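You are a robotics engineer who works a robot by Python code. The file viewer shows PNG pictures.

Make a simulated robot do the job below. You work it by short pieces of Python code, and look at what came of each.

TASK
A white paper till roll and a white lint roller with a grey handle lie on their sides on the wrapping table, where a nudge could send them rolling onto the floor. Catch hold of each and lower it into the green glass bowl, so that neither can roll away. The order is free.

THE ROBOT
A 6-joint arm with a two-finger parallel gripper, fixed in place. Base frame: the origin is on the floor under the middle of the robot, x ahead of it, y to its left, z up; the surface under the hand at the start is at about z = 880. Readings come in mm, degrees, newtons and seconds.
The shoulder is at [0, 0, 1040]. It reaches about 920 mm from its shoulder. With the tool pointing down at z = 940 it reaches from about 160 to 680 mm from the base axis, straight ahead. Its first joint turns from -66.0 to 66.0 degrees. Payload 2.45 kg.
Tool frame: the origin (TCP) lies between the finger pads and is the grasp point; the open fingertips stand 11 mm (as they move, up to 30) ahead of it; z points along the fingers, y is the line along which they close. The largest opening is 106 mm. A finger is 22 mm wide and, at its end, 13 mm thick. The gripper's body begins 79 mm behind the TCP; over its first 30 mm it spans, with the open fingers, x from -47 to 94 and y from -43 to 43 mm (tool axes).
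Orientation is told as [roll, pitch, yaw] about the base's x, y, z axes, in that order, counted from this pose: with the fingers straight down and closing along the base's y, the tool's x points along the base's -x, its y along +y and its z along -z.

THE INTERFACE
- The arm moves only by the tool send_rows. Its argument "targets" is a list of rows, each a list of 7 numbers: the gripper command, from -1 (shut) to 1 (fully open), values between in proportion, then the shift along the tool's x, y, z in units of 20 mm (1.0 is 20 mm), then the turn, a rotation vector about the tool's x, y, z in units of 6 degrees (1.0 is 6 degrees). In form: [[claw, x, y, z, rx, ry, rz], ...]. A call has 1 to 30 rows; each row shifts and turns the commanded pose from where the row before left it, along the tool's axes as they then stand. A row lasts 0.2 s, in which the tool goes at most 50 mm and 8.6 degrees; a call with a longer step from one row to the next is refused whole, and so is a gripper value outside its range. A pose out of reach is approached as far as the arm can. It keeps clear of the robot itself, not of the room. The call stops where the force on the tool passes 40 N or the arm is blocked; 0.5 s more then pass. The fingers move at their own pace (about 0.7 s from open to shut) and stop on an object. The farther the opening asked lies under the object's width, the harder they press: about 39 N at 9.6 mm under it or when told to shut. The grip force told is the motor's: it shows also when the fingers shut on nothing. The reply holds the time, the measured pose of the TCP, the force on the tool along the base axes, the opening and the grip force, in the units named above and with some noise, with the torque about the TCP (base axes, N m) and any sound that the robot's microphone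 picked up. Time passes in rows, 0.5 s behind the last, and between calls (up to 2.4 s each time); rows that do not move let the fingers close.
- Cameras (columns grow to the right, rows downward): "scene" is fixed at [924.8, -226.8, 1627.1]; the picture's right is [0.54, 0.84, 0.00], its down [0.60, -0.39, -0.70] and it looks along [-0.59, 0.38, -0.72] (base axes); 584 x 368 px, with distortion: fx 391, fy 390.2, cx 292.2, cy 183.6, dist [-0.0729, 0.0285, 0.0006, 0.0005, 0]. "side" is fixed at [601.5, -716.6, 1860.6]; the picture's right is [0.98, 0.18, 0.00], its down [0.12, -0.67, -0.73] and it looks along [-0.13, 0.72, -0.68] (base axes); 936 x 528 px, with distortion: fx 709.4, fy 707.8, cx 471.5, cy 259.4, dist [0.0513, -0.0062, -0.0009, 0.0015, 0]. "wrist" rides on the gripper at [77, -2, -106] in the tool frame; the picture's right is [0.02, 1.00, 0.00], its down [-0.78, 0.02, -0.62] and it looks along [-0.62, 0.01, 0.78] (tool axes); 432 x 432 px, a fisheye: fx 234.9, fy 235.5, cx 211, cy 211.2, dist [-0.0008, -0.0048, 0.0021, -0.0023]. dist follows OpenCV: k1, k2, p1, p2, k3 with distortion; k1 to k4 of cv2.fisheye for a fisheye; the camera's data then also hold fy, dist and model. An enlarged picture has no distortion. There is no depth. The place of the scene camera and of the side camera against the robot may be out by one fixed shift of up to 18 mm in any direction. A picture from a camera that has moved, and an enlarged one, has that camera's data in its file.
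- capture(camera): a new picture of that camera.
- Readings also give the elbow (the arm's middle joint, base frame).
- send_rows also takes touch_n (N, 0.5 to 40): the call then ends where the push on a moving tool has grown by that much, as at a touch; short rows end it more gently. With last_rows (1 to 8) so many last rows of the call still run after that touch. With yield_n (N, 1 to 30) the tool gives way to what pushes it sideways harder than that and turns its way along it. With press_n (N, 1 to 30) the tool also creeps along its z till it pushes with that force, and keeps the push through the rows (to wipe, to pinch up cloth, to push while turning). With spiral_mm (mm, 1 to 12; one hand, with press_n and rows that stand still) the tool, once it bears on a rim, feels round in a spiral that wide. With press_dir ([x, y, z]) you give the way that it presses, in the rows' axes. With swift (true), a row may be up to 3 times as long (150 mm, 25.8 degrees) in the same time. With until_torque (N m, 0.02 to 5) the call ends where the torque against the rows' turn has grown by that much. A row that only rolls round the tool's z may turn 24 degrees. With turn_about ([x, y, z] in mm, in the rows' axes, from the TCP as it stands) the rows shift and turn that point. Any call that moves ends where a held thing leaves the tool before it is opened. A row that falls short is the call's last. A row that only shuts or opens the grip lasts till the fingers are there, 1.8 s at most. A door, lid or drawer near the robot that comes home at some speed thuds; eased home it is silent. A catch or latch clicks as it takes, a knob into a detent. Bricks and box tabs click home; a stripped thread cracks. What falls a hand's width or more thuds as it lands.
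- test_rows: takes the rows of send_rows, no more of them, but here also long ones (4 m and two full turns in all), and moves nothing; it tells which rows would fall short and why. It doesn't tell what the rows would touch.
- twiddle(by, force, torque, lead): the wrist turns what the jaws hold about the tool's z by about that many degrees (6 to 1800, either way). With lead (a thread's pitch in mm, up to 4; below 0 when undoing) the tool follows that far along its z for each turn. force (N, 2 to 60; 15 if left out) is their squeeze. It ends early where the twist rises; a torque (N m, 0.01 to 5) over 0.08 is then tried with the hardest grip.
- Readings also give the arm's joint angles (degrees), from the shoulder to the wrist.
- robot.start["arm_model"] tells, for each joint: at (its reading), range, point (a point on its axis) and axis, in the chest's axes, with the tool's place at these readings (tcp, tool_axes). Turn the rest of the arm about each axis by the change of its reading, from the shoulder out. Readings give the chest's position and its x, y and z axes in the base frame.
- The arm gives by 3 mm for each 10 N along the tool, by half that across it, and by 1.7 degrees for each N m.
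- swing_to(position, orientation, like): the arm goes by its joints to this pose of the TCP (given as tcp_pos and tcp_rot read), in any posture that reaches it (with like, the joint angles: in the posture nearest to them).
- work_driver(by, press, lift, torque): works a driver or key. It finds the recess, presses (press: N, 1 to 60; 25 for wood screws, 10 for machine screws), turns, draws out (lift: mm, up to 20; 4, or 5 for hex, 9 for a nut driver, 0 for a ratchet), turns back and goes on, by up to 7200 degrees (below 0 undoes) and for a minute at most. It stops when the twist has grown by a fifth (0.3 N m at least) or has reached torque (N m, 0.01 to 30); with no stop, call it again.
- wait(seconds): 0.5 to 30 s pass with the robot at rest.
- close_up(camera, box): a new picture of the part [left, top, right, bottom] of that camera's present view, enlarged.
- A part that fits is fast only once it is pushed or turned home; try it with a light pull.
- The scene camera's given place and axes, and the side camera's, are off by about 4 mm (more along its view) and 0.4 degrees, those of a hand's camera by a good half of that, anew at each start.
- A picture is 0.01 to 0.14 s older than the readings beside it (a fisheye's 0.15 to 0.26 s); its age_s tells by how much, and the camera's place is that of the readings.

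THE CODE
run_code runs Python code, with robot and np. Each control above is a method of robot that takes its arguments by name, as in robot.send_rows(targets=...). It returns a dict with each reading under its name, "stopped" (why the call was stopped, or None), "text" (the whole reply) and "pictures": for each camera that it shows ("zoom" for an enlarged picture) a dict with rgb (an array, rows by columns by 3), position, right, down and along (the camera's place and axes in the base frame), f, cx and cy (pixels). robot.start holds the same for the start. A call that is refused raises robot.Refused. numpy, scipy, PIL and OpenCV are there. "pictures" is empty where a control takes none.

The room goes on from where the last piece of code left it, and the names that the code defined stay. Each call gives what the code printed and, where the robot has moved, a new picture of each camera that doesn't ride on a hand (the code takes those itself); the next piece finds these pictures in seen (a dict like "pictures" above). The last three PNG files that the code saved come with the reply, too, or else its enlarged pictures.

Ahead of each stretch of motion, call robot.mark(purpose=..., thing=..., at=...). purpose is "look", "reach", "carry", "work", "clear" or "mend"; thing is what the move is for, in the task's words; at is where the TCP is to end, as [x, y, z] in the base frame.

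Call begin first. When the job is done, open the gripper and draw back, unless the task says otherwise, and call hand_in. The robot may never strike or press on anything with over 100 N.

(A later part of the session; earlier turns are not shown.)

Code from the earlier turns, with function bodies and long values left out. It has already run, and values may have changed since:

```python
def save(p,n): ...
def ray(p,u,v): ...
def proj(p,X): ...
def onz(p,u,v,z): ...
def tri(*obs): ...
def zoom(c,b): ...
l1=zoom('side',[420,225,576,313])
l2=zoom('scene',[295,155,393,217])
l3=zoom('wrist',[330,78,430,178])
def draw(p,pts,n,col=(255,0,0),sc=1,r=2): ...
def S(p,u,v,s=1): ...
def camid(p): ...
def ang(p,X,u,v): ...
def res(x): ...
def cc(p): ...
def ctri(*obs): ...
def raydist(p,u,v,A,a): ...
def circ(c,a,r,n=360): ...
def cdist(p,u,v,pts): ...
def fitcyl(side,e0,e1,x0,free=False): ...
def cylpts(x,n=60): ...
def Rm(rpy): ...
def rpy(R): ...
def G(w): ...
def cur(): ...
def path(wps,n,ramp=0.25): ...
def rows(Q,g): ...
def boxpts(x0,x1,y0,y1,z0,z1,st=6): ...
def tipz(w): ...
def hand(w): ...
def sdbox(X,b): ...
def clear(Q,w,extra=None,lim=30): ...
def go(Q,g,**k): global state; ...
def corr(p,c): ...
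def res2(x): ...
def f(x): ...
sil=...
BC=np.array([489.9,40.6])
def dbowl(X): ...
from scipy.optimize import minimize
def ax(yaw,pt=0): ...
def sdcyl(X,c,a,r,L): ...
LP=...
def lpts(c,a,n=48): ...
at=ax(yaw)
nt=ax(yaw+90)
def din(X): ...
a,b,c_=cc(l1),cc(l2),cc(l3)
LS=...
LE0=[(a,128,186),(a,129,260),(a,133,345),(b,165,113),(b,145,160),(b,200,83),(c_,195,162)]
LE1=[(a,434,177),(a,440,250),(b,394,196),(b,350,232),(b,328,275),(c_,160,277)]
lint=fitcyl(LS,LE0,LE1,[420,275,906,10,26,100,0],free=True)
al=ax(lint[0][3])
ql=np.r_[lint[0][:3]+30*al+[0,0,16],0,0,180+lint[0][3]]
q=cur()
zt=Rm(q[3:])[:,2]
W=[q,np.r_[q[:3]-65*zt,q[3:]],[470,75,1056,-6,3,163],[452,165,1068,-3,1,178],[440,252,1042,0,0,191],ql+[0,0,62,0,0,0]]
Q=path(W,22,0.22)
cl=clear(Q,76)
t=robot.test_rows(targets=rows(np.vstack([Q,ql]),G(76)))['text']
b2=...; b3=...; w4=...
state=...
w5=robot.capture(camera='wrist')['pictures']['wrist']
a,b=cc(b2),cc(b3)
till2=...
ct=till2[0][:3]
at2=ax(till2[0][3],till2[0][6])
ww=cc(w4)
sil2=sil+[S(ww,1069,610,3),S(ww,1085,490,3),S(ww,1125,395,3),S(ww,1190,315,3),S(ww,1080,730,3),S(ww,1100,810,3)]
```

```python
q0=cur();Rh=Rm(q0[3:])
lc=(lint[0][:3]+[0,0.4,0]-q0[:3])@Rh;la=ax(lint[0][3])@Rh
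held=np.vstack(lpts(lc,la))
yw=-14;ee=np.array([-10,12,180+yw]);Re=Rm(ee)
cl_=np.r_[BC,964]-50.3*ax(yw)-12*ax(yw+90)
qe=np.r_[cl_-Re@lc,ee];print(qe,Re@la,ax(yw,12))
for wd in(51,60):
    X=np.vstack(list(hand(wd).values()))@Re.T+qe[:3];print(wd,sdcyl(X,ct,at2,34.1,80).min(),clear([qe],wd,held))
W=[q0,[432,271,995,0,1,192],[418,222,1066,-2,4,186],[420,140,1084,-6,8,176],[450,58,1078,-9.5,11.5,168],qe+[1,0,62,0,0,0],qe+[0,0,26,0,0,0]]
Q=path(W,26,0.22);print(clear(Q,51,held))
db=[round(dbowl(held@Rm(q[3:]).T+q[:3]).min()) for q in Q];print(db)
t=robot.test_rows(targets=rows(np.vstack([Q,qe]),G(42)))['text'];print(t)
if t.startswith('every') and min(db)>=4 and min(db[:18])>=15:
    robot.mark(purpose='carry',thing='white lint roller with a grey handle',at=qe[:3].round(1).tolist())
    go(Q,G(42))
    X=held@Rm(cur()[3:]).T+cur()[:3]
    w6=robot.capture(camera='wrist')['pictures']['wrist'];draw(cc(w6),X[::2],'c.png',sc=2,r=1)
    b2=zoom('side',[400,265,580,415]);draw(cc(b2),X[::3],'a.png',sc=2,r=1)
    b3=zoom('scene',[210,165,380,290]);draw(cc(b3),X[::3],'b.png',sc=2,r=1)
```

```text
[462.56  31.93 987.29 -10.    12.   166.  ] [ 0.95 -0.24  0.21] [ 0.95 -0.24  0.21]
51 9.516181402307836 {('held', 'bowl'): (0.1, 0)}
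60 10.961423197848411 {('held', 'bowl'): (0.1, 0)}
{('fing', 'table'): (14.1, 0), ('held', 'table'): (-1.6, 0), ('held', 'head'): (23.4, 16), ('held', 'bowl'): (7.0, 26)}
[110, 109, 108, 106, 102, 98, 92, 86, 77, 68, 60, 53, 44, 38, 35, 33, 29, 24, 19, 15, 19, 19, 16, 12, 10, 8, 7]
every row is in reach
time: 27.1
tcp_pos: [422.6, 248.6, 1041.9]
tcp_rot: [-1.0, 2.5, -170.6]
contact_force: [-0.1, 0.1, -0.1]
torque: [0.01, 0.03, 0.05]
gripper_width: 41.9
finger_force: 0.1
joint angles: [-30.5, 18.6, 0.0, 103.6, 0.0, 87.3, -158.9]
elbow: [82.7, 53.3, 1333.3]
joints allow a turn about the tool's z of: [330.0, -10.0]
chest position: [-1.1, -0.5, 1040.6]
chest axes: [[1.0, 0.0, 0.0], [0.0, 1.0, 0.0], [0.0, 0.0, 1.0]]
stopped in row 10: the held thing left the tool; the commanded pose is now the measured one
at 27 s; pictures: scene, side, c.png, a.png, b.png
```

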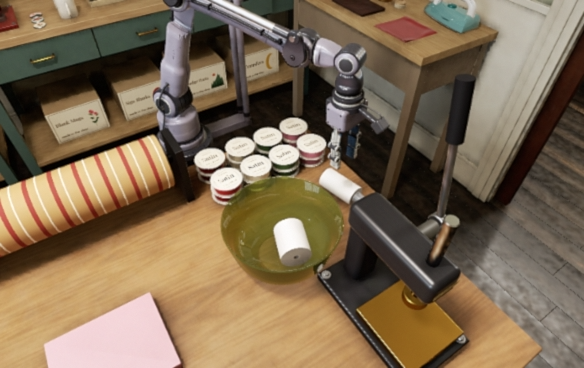

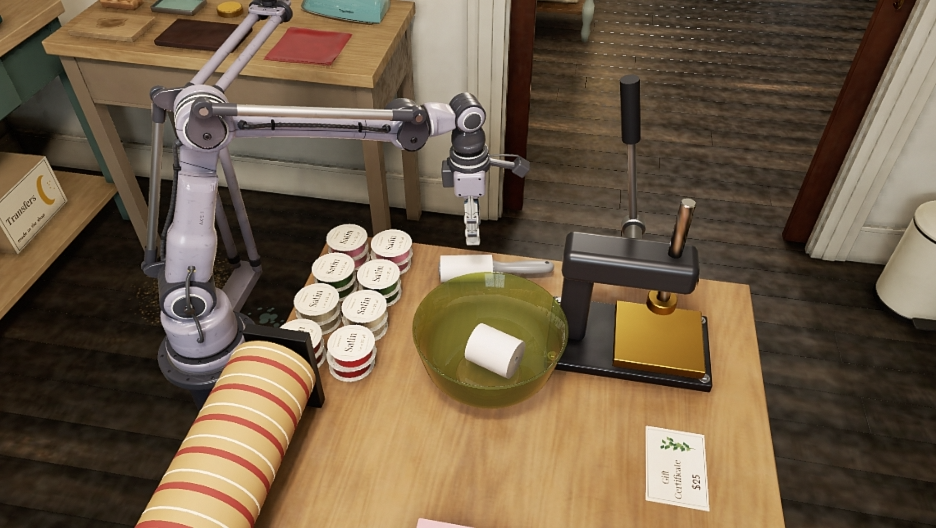

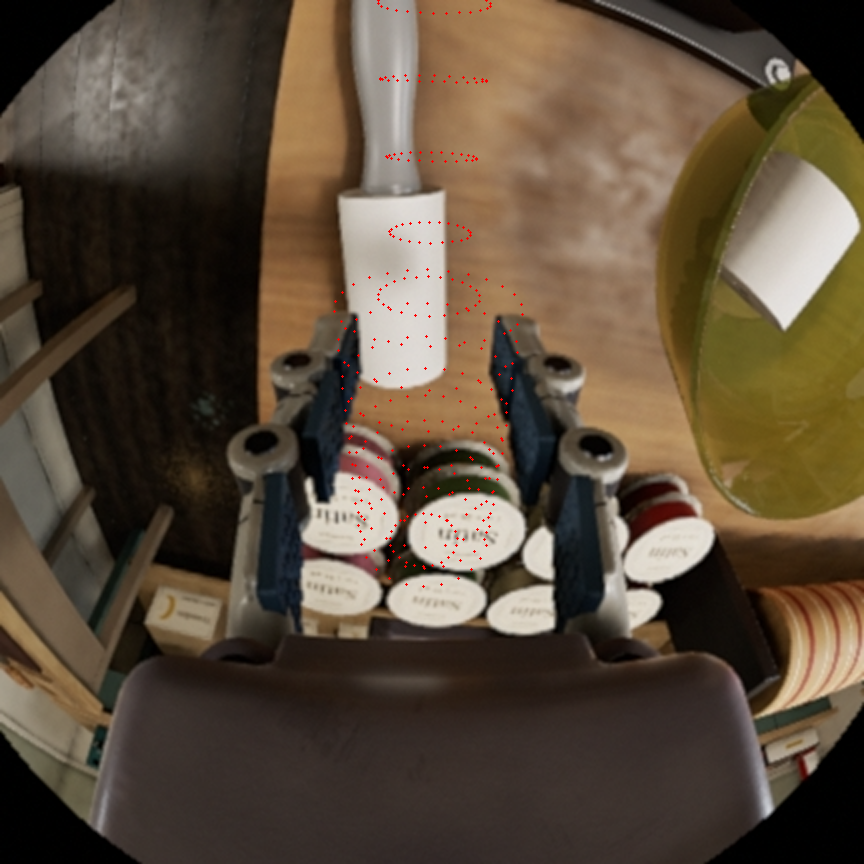

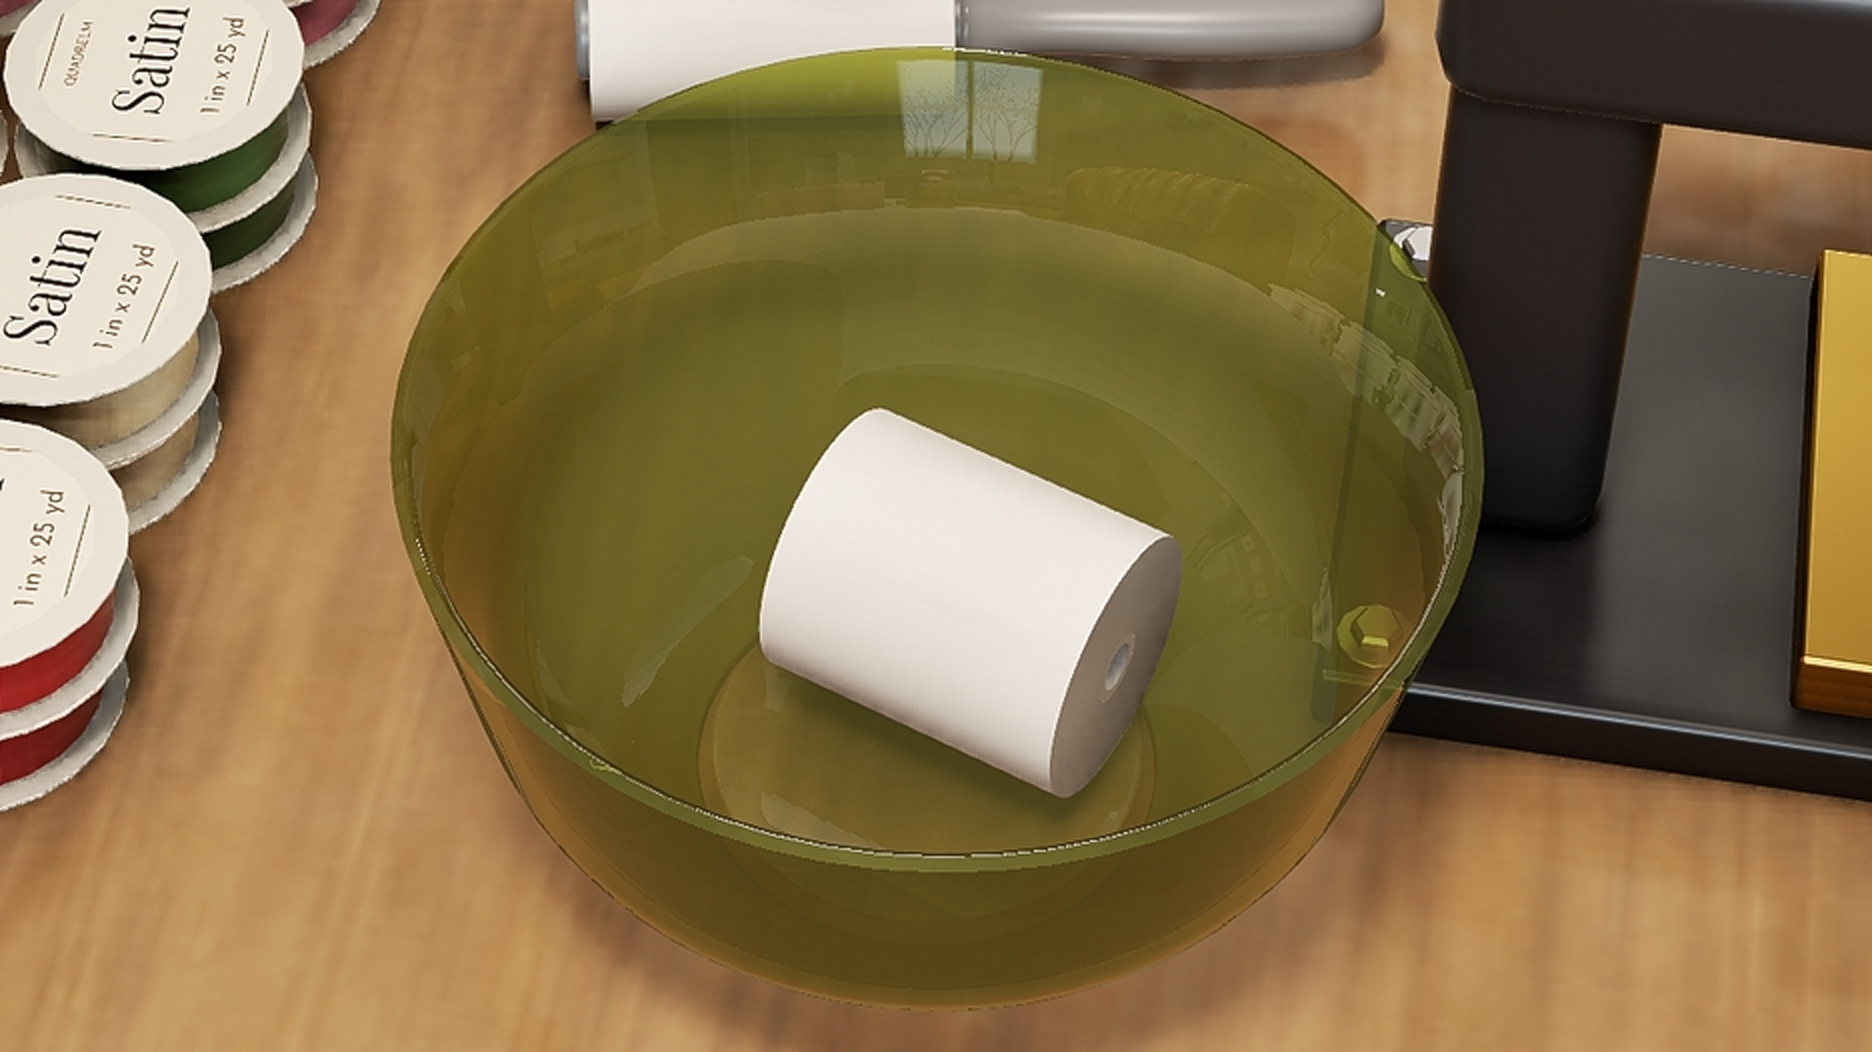

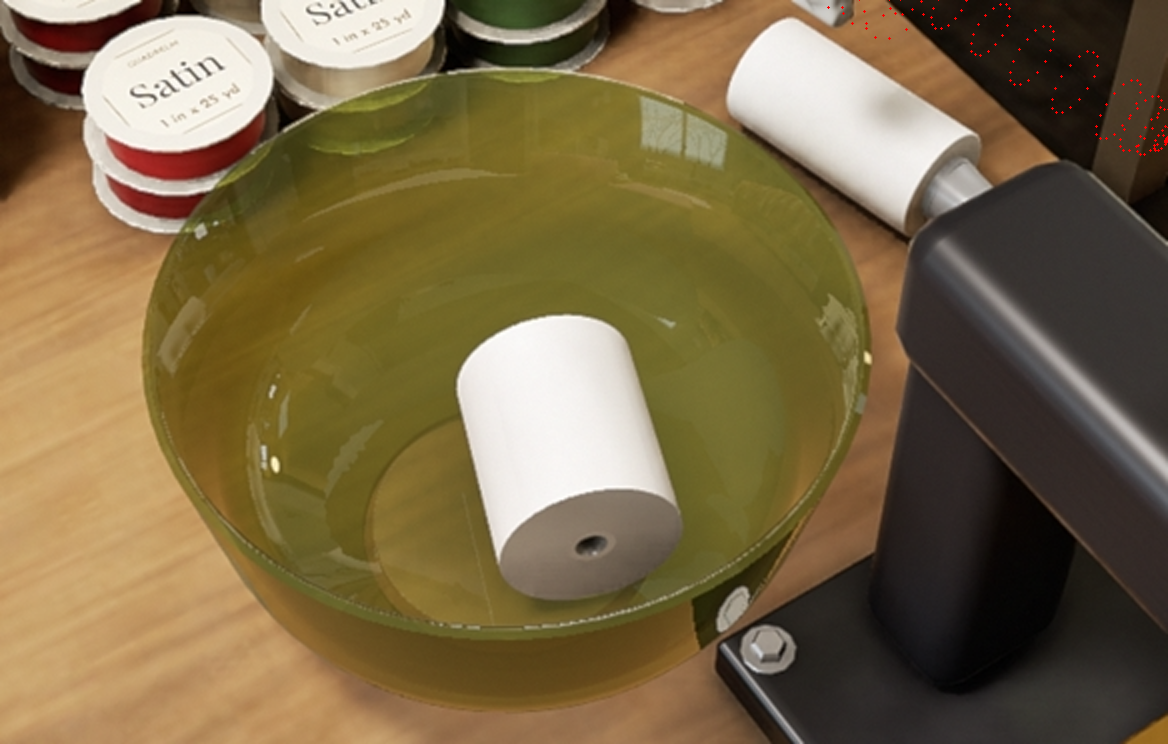

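```python
print(Q[:11])
l1b=zoom('side',[420,225,576,313]); l2b=zoom('scene',[295,155,393,217]); w7=robot.capture(camera='wrist')['pictures']['wrist']
X=cylpts(lint[0]);q=cur()
tp=np.array([[a,b*21,tipz(42)] for a in(-11,11) for b in(-1,1)])@Rm(q[3:]).T+q[:3]
X=np.vstack([X,tp])
draw(cc(l1b),X,'a.png',r=1);draw(cc(l2b),X,'b.png',r=1,sc=2);draw(cc(w7),X,'c.png',sc=3,r=1)
```

```text
[[ 437.6   273.7   922.1     0.      0.    193.2 ]
 [ 437.53  273.7   924.      0.      0.01  193.2 ]
 [ 437.3   273.67  929.67    0.      0.04  193.18]
 [ 436.83  273.56  938.99    0.      0.11  193.13]
 [ 436.02  273.26  951.75    0.      0.25  192.98]
 [ 434.77  272.65  967.63    0.      0.48  192.69]
 [ 432.98  271.62  986.13    0.      0.82  192.25]
 [ 430.62  269.31 1004.7    -0.04    1.23  191.65]
 [ 426.73  261.28 1024.27   -0.35    1.82  190.58]
 [ 422.4   248.83 1042.87   -0.86    2.54  189.12]
 [ 419.05  234.13 1057.98   -1.48    3.34  187.44]]
at 27 s; pictures: a.png, b.png, c.png
```

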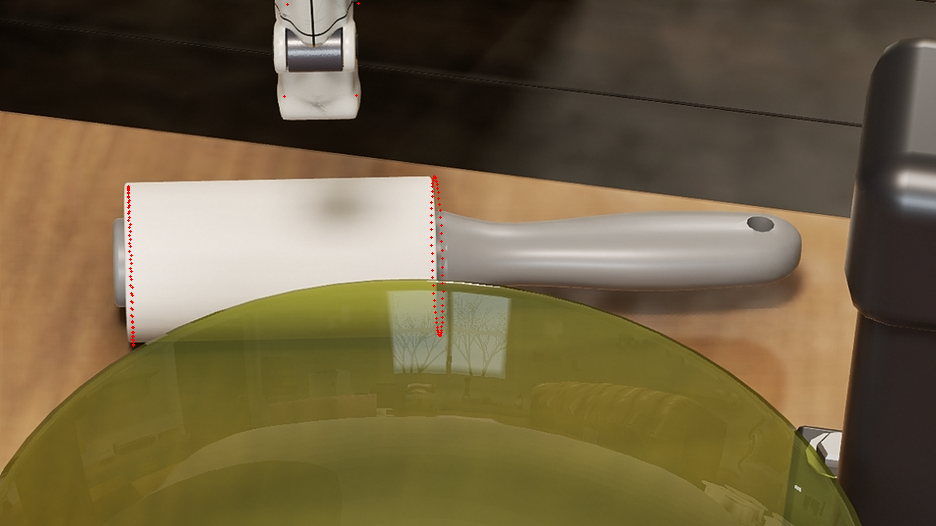

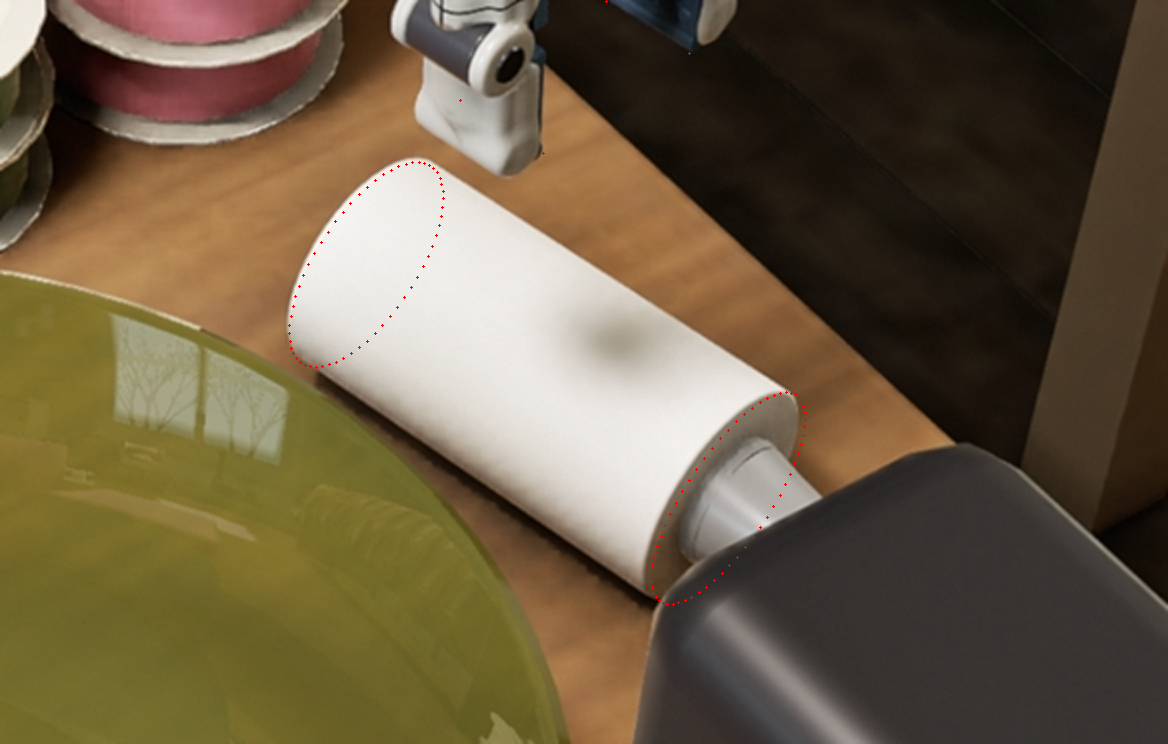

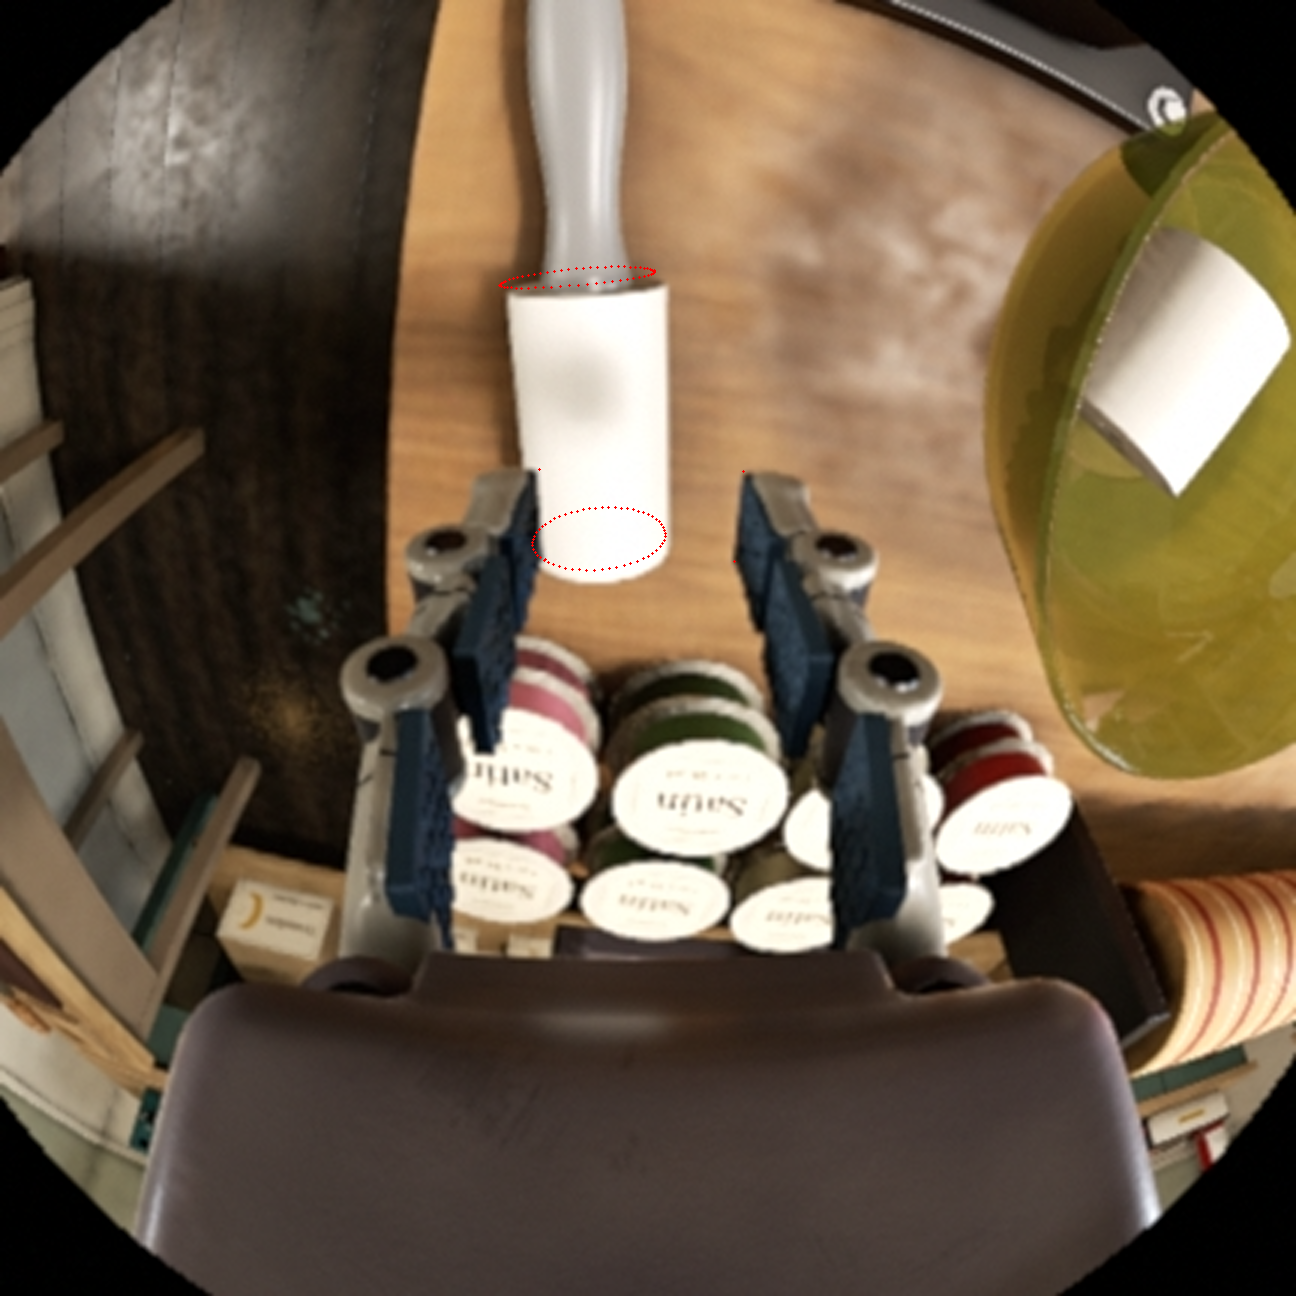

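```python
a,b=cc(l1b),cc(l2b)
lint2=fitcyl([(a,126,183),(a,429,176.5),(a,130,343),S(b,432,161,2),S(b,785,391,2),S(b,305,363,2),S(b,648,593,2)],
 [(a,124.5,184),(a,125,260),(a,129,343),S(b,287,320,2),S(b,410,158,2)],
 [(a,430,177),(a,436,250),S(b,785,391,2),S(b,644,575,2)],lint[0]);print(lint2)
al=ax(lint2[0][3]);ql=np.r_[lint2[0][:2]+22*al[:2],912.3,0,0,180+lint2[0][3]];print(ql)
Q=path([cur(),ql+[-0.5,-0.5,66,0,0,0],ql+[0,0,40,0,0,0],ql],14,0.3);print(Q[:,:3],clear(Q,74),clear([ql],51))
if np.linalg.norm(lint2[0][:3]-lint[0][:3])<4:
    robot.mark(purpose='mend',thing='white lint roller with a grey handle',at=ql[:3].round(1).tolist())
    go(Q,G(74))
    if state['stopped'] is None and np.linalg.norm(state['contact_force'])<3:
        state=robot.send_rows(targets=[[-1,0,0,0,0,0,0]]*2);print(state['text'])
    w5=robot.capture(camera='wrist')['pictures']['wrist'];draw(cc(w5),cylpts(lint2[0]),'c.png',sc=2,r=1)
    save(zoom('side',[420,215,576,303]),'a.png');draw(zoom('scene',[295,145,393,217]),[[0,0,-5000]],'b.png',sc=2)
```

```text
(array([406.73, 266.67, 904.2 ,  12.4 ,  26.05,  99.92,  -0.  ]), np.float64(0.4210226539916384))
[428.21 271.39 912.3    0.     0.   192.4 ]
[[ 422.6   248.6  1041.9 ]
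 [ 422.79  249.49 1040.44]
 [ 423.33  252.1  1036.04]
 [ 424.19  256.16 1028.63]
 [ 425.25  261.19 1018.11]
 [ 426.32  266.03 1005.28]
 [ 427.14  269.34  992.25]
 [ 427.69  270.86  979.07]
 [ 428.05  271.24  965.56]
 [ 428.21  271.39  951.86]
 [ 428.21  271.39  938.24]
 [ 428.21  271.39  926.89]
 [ 428.21  271.39  918.79]
 [ 428.21  271.39  913.92]
 [ 428.21  271.39  912.3 ]] {('fing', 'table'): (8.8, 14)} {('fing', 'table'): (4.3, 0), ('knuck', 'table'): (28.3, 0)}
time: 30.2
tcp_pos: [428.2, 270.3, 912.8]
tcp_rot: [-0.1, -0.1, -167.6]
contact_force: [0.3, -0.6, -0.5]
torque: [-0.01, 0.01, 0.0]
gripper_width: 73.9
finger_force: 0.0
joint angles: [-32.3, 33.0, 0.0, 124.4, 0.1, 90.1, -160.1]
elbow: [142.6, 90.8, 1300.2]
joints allow a turn about the tool's z of: [330.0, -10.0]
chest position: [-1.1, -0.5, 1040.6]
chest axes: [[1.0, 0.0, 0.0], [0.0, 1.0, 0.0], [0.0, 0.0, 1.0]]
time: 31.2
tcp_pos: [428.2, 271.7, 913.2]
tcp_rot: [0.0, -0.1, -167.7]
contact_force: [1.0, 0.4, 0.2]
mean force: [0.25, 0.03, 0.32]
torque: [0.01, 0.03, 0.02]
gripper_width: 50.1
finger_force: 38.6
joint angles: [-32.3, 33.1, 0.0, 124.3, 0.1, 90.1, -160.0]
elbow: [143.3, 90.5, 1300.7]
joints allow a turn about the tool's z of: [330.0, -10.0]
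chest position: [-1.1, -0.5, 1040.6]
chest axes: [[1.0, 0.0, 0.0], [0.0, 1.0, 0.0], [0.0, 0.0, 1.0]]
at 31 s; pictures: scene, side, c.png, a.png, b.png
```

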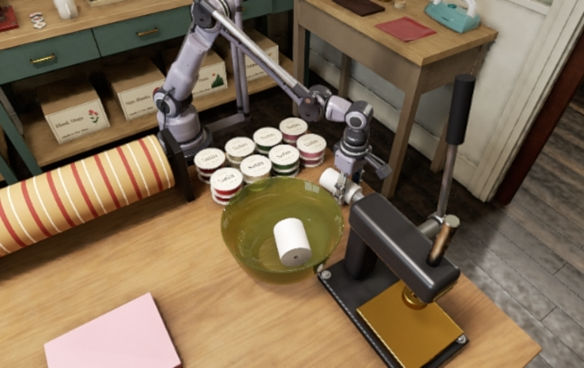

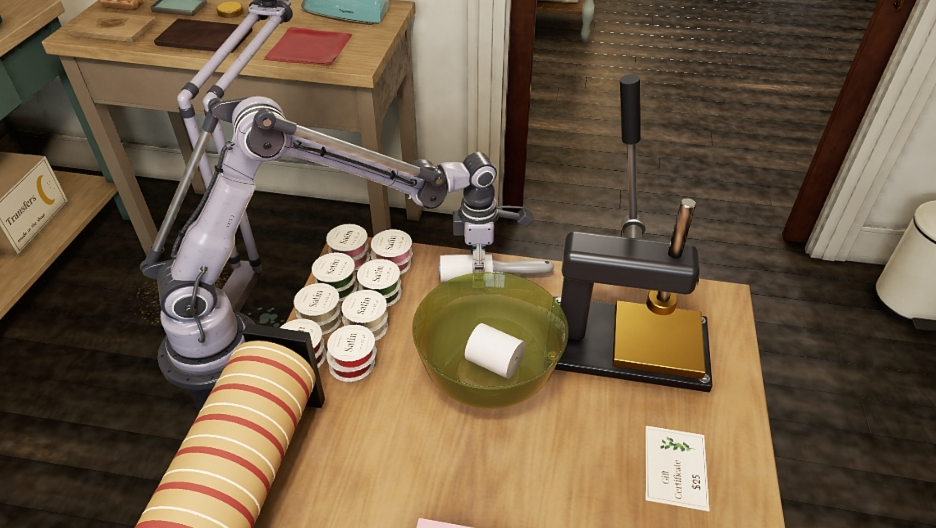

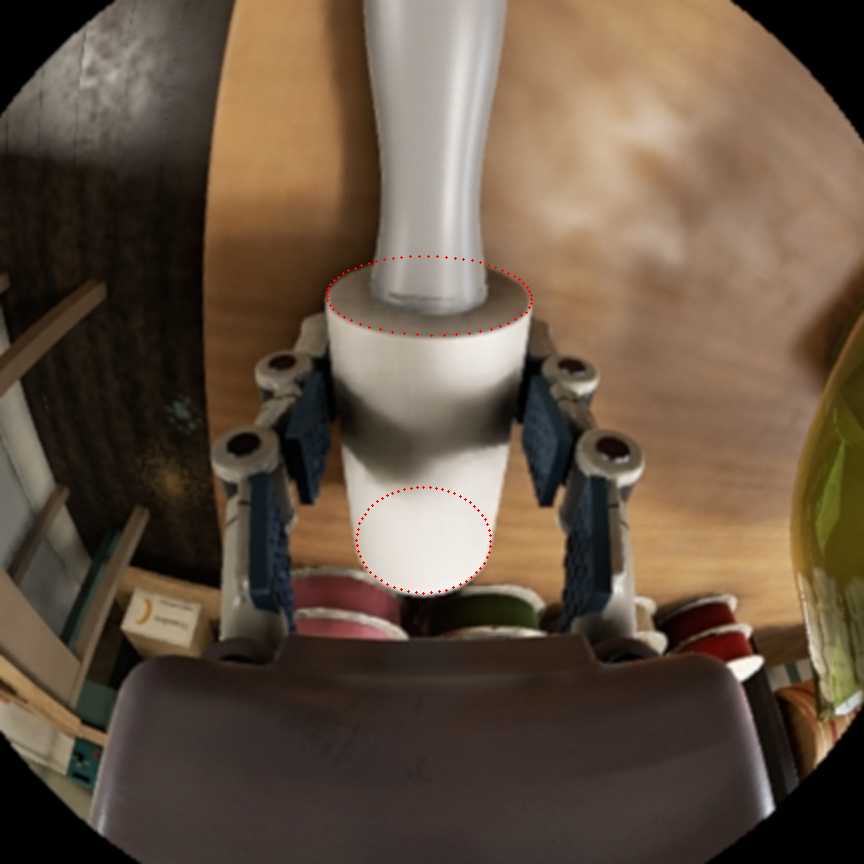

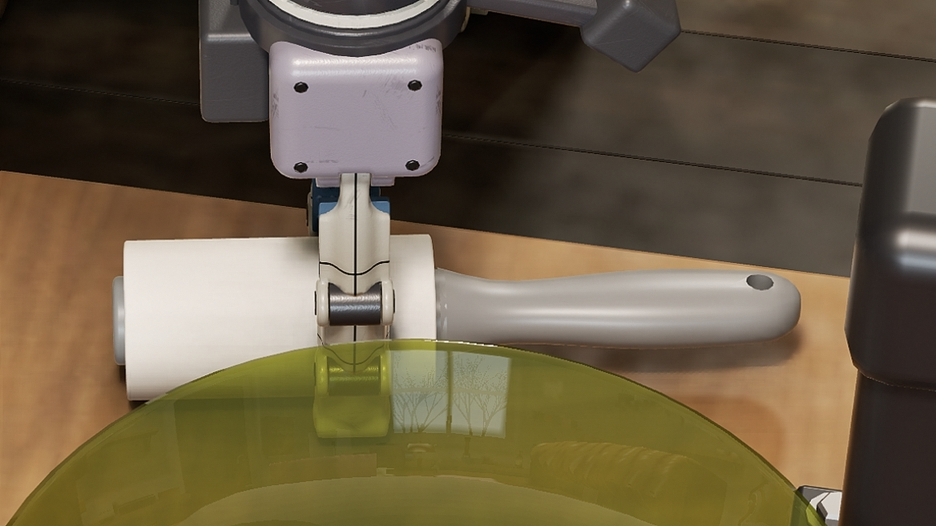

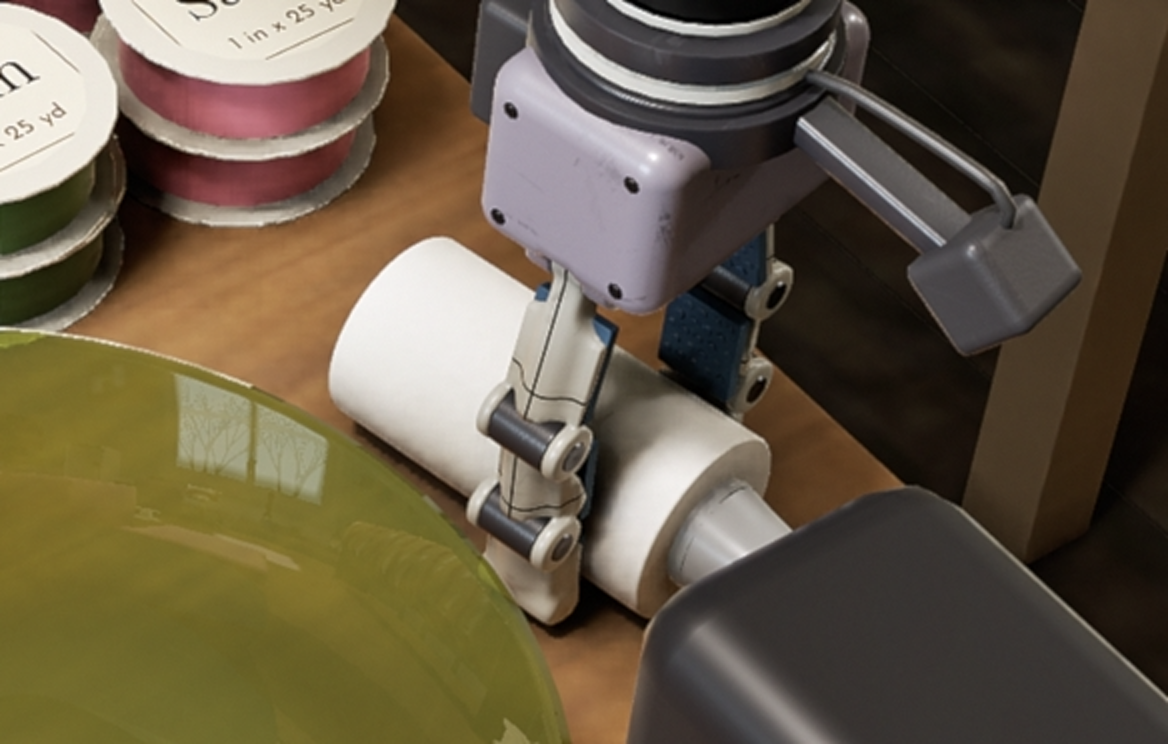

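```python
q0=cur();Rh=Rm(q0[3:])
lc=(lint2[0][:3]+[-0.3,0.3,0.2]-q0[:3])@Rh;la=ax(lint2[0][3])@Rh
held=np.vstack(lpts(lc,la))
for rl in(-10,-15,-20,-25):
    ee=np.array([rl,12,180+yw]);Re=Rm(ee);qe=np.r_[cl_-Re@lc,ee]
    for wd in(51,62):
        X=np.vstack(list(hand(wd).values()))@Re.T+qe[:3];print(rl,wd,sdcyl(X,ct,at2,34.1,80).min().round(1),clear([qe],wd))
ee=np.array([-22,12,180+yw]);Re=Rm(ee);qe=np.r_[cl_-Re@lc,ee]
robot.mark(purpose='carry',thing='white lint roller with a grey handle',at=qe[:3].round(1).tolist())
go(path([q0,q0+[-3,-3,45,0,0,0]],7,0.4),-1)
X=held@Rm(cur()[3:]).T+cur()[:3]
w6=robot.capture(camera='wrist')['pictures']['wrist'];draw(cc(w6),X[::2],'c.png',sc=2,r=1)
draw(cc(zoom('side',[420,205,576,293])),X[::2],'a.png',r=1)
```

```text
-10 51 -0.6 {}
-10 62 1.2 {('knuck', 'bowl'): (29.4, 0)}
-15 51 1.6 {}
-15 62 4.0 {('knuck', 'bowl'): (26.0, 0)}
-20 51 4.0 {('knuck', 'bowl'): (27.3, 0), ('body', 'bowl'): (26.0, 0)}
-20 62 7.0 {('knuck', 'bowl'): (22.5, 0), ('body', 'bowl'): (26.0, 0)}
-25 51 6.5 {('knuck', 'bowl'): (24.2, 0), ('body', 'bowl'): (18.8, 0)}
-25 62 10.0 {('knuck', 'bowl'): (19.4, 0), ('body', 'bowl'): (18.8, 0)}
time: 32.9
tcp_pos: [426.0, 267.5, 957.4]
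tcp_rot: [0.0, -0.1, -167.7]
contact_force: [0.3, -0.9, -1.3]
torque: [-0.03, -0.04, 0.0]
gripper_width: 50.1
finger_force: 38.1
joint angles: [-32.2, 28.1, 0.0, 117.1, 0.1, 90.1, -160.2]
elbow: [122.3, 80.3, 1316.1]
joints allow a turn about the tool's z of: [330.0, -10.0]
chest position: [-1.1, -0.5, 1040.6]
chest axes: [[1.0, 0.0, 0.0], [0.0, 1.0, 0.0], [0.0, 0.0, 1.0]]
at 33 s; pictures: scene, side, c.png, a.png
```

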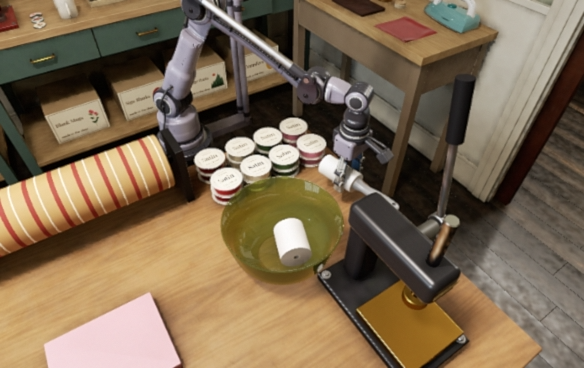

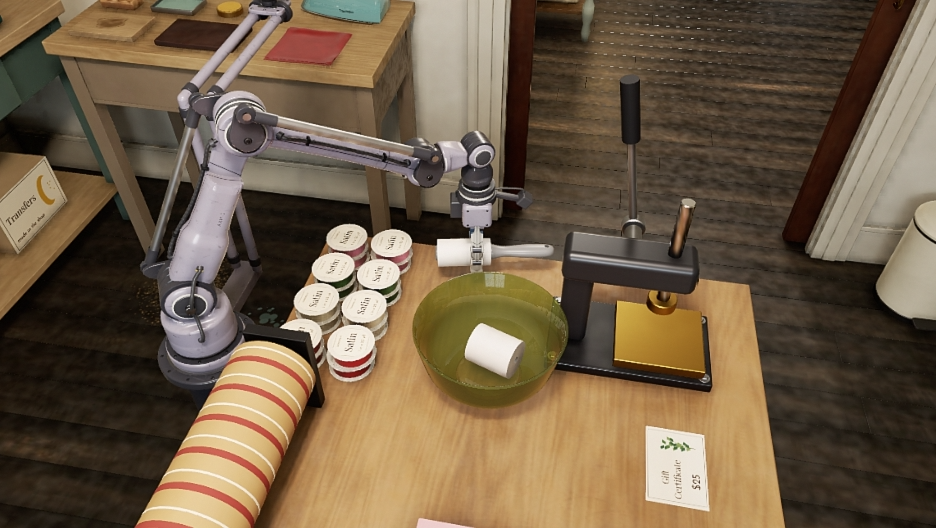

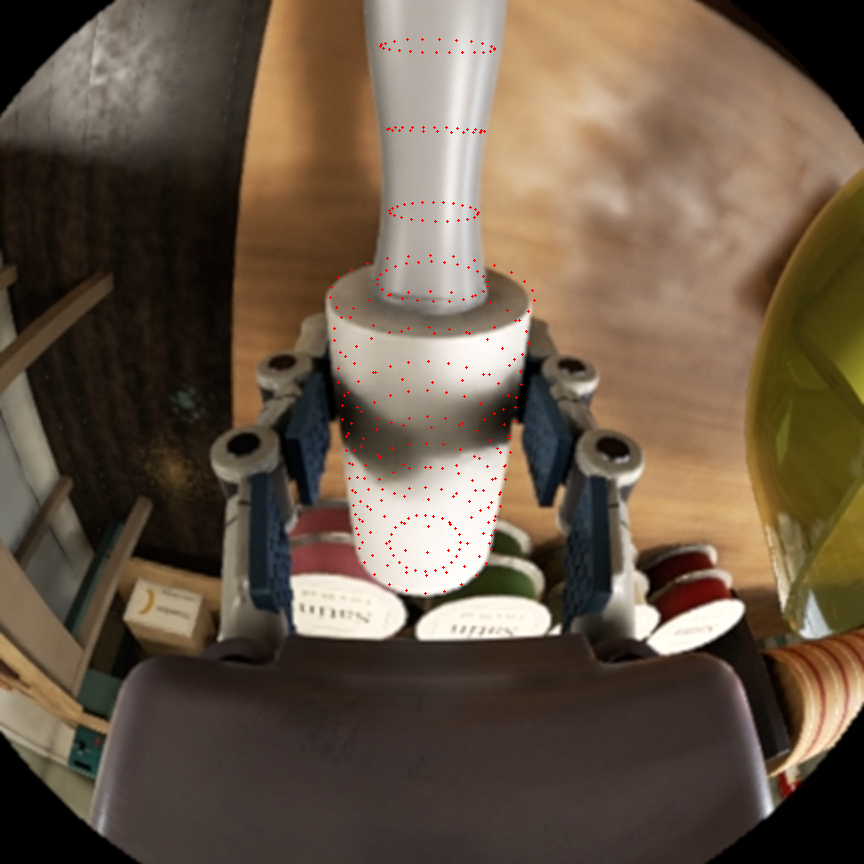

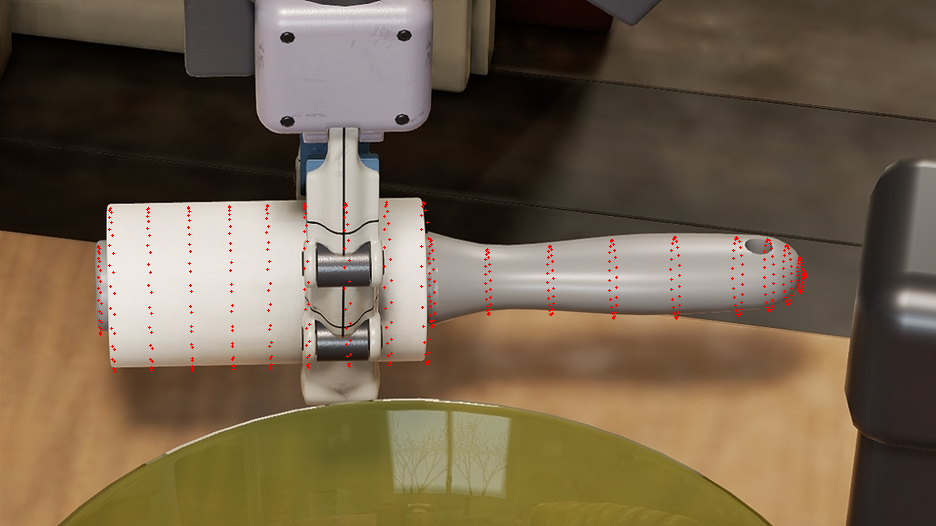

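```python
lc=lc+[-0.6,0,0];lc[1]=0;la=np.array([1.,0,0]);held=np.vstack([circ(lc+s*la,la,r,60) for s,r in LP])
yw=-17;cl_=np.r_[BC,964.5]-50.2*ax(yw)-13*ax(yw+90)
ee=np.array([-22,12,180+yw]);Re=Rm(ee);qe=np.r_[cl_-Re@lc,ee];print(qe)
W=[cur(),[421,257,1010,-1,1.5,191],[409,210,1064,-5,4,185],[412,135,1080,-13,8,174],[442,58,1074,-20.5,11.5,165],qe+[1,0,66,0,0,0],qe+[0,0,24,0,0,0]]
Q=path(W,27,0.22);print(clear(Q,51,held))
db=[round(dbowl(held@Rm(q[3:]).T+q[:3]).min()) for q in Q];print(db)
t=robot.test_rows(targets=rows(np.vstack([Q,qe]),-1))['text'];print(t)
if t.startswith('every') and min(db)>=4 and min(db[:18])>=15:
    robot.mark(purpose='carry',thing='white lint roller with a grey handle',at=qe[:3].round(1).tolist())
    go(Q,-1)
    X=held@Rm(cur()[3:]).T+cur()[:3]
    w6=robot.capture(camera='wrist')['pictures']['wrist'];draw(cc(w6),X[::2],'c.png',sc=2,r=1)
    b2=zoom('side',[400,265,580,415]);draw(cc(b2),X[::3],'a.png',sc=2,r=1)
    b3=zoom('scene',[210,165,380,290]);draw(cc(b3),X[::3],'b.png',sc=2,r=1)
```

```text
[456.89  33.64 977.27 -22.    12.   163.  ]
{('held', 'head'): (27.4, 15), ('held', 'bowl'): (6.4, 27)}
[95, 94, 93, 90, 86, 81, 75, 69, 62, 57, 51, 45, 41, 40, 39, 37, 34, 29, 24, 21, 21, 21, 17, 14, 11, 9, 7, 6]
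every row is in reach
time: 38.8
tcp_pos: [456.6, 35.6, 1001.3]
tcp_rot: [-21.6, 11.8, 162.7]
contact_force: [-0.6, 0.2, -1.3]
torque: [0.01, 0.0, 0.01]
gripper_width: 50.1
finger_force: 38.9
joint angles: [4.6, 7.6, 0.0, 119.5, 19.3, 74.5, -172.3]
elbow: [40.2, -2.7, 1346.4]
joints allow a turn about the tool's z of: [340.0, 0.0]
chest position: [-1.1, -0.5, 1040.6]
chest axes: [[1.0, 0.0, 0.0], [0.0, 1.0, 0.0], [0.0, 0.0, 1.0]]
at 39 s; pictures: scene, side, c.png, a.png, b.png
```

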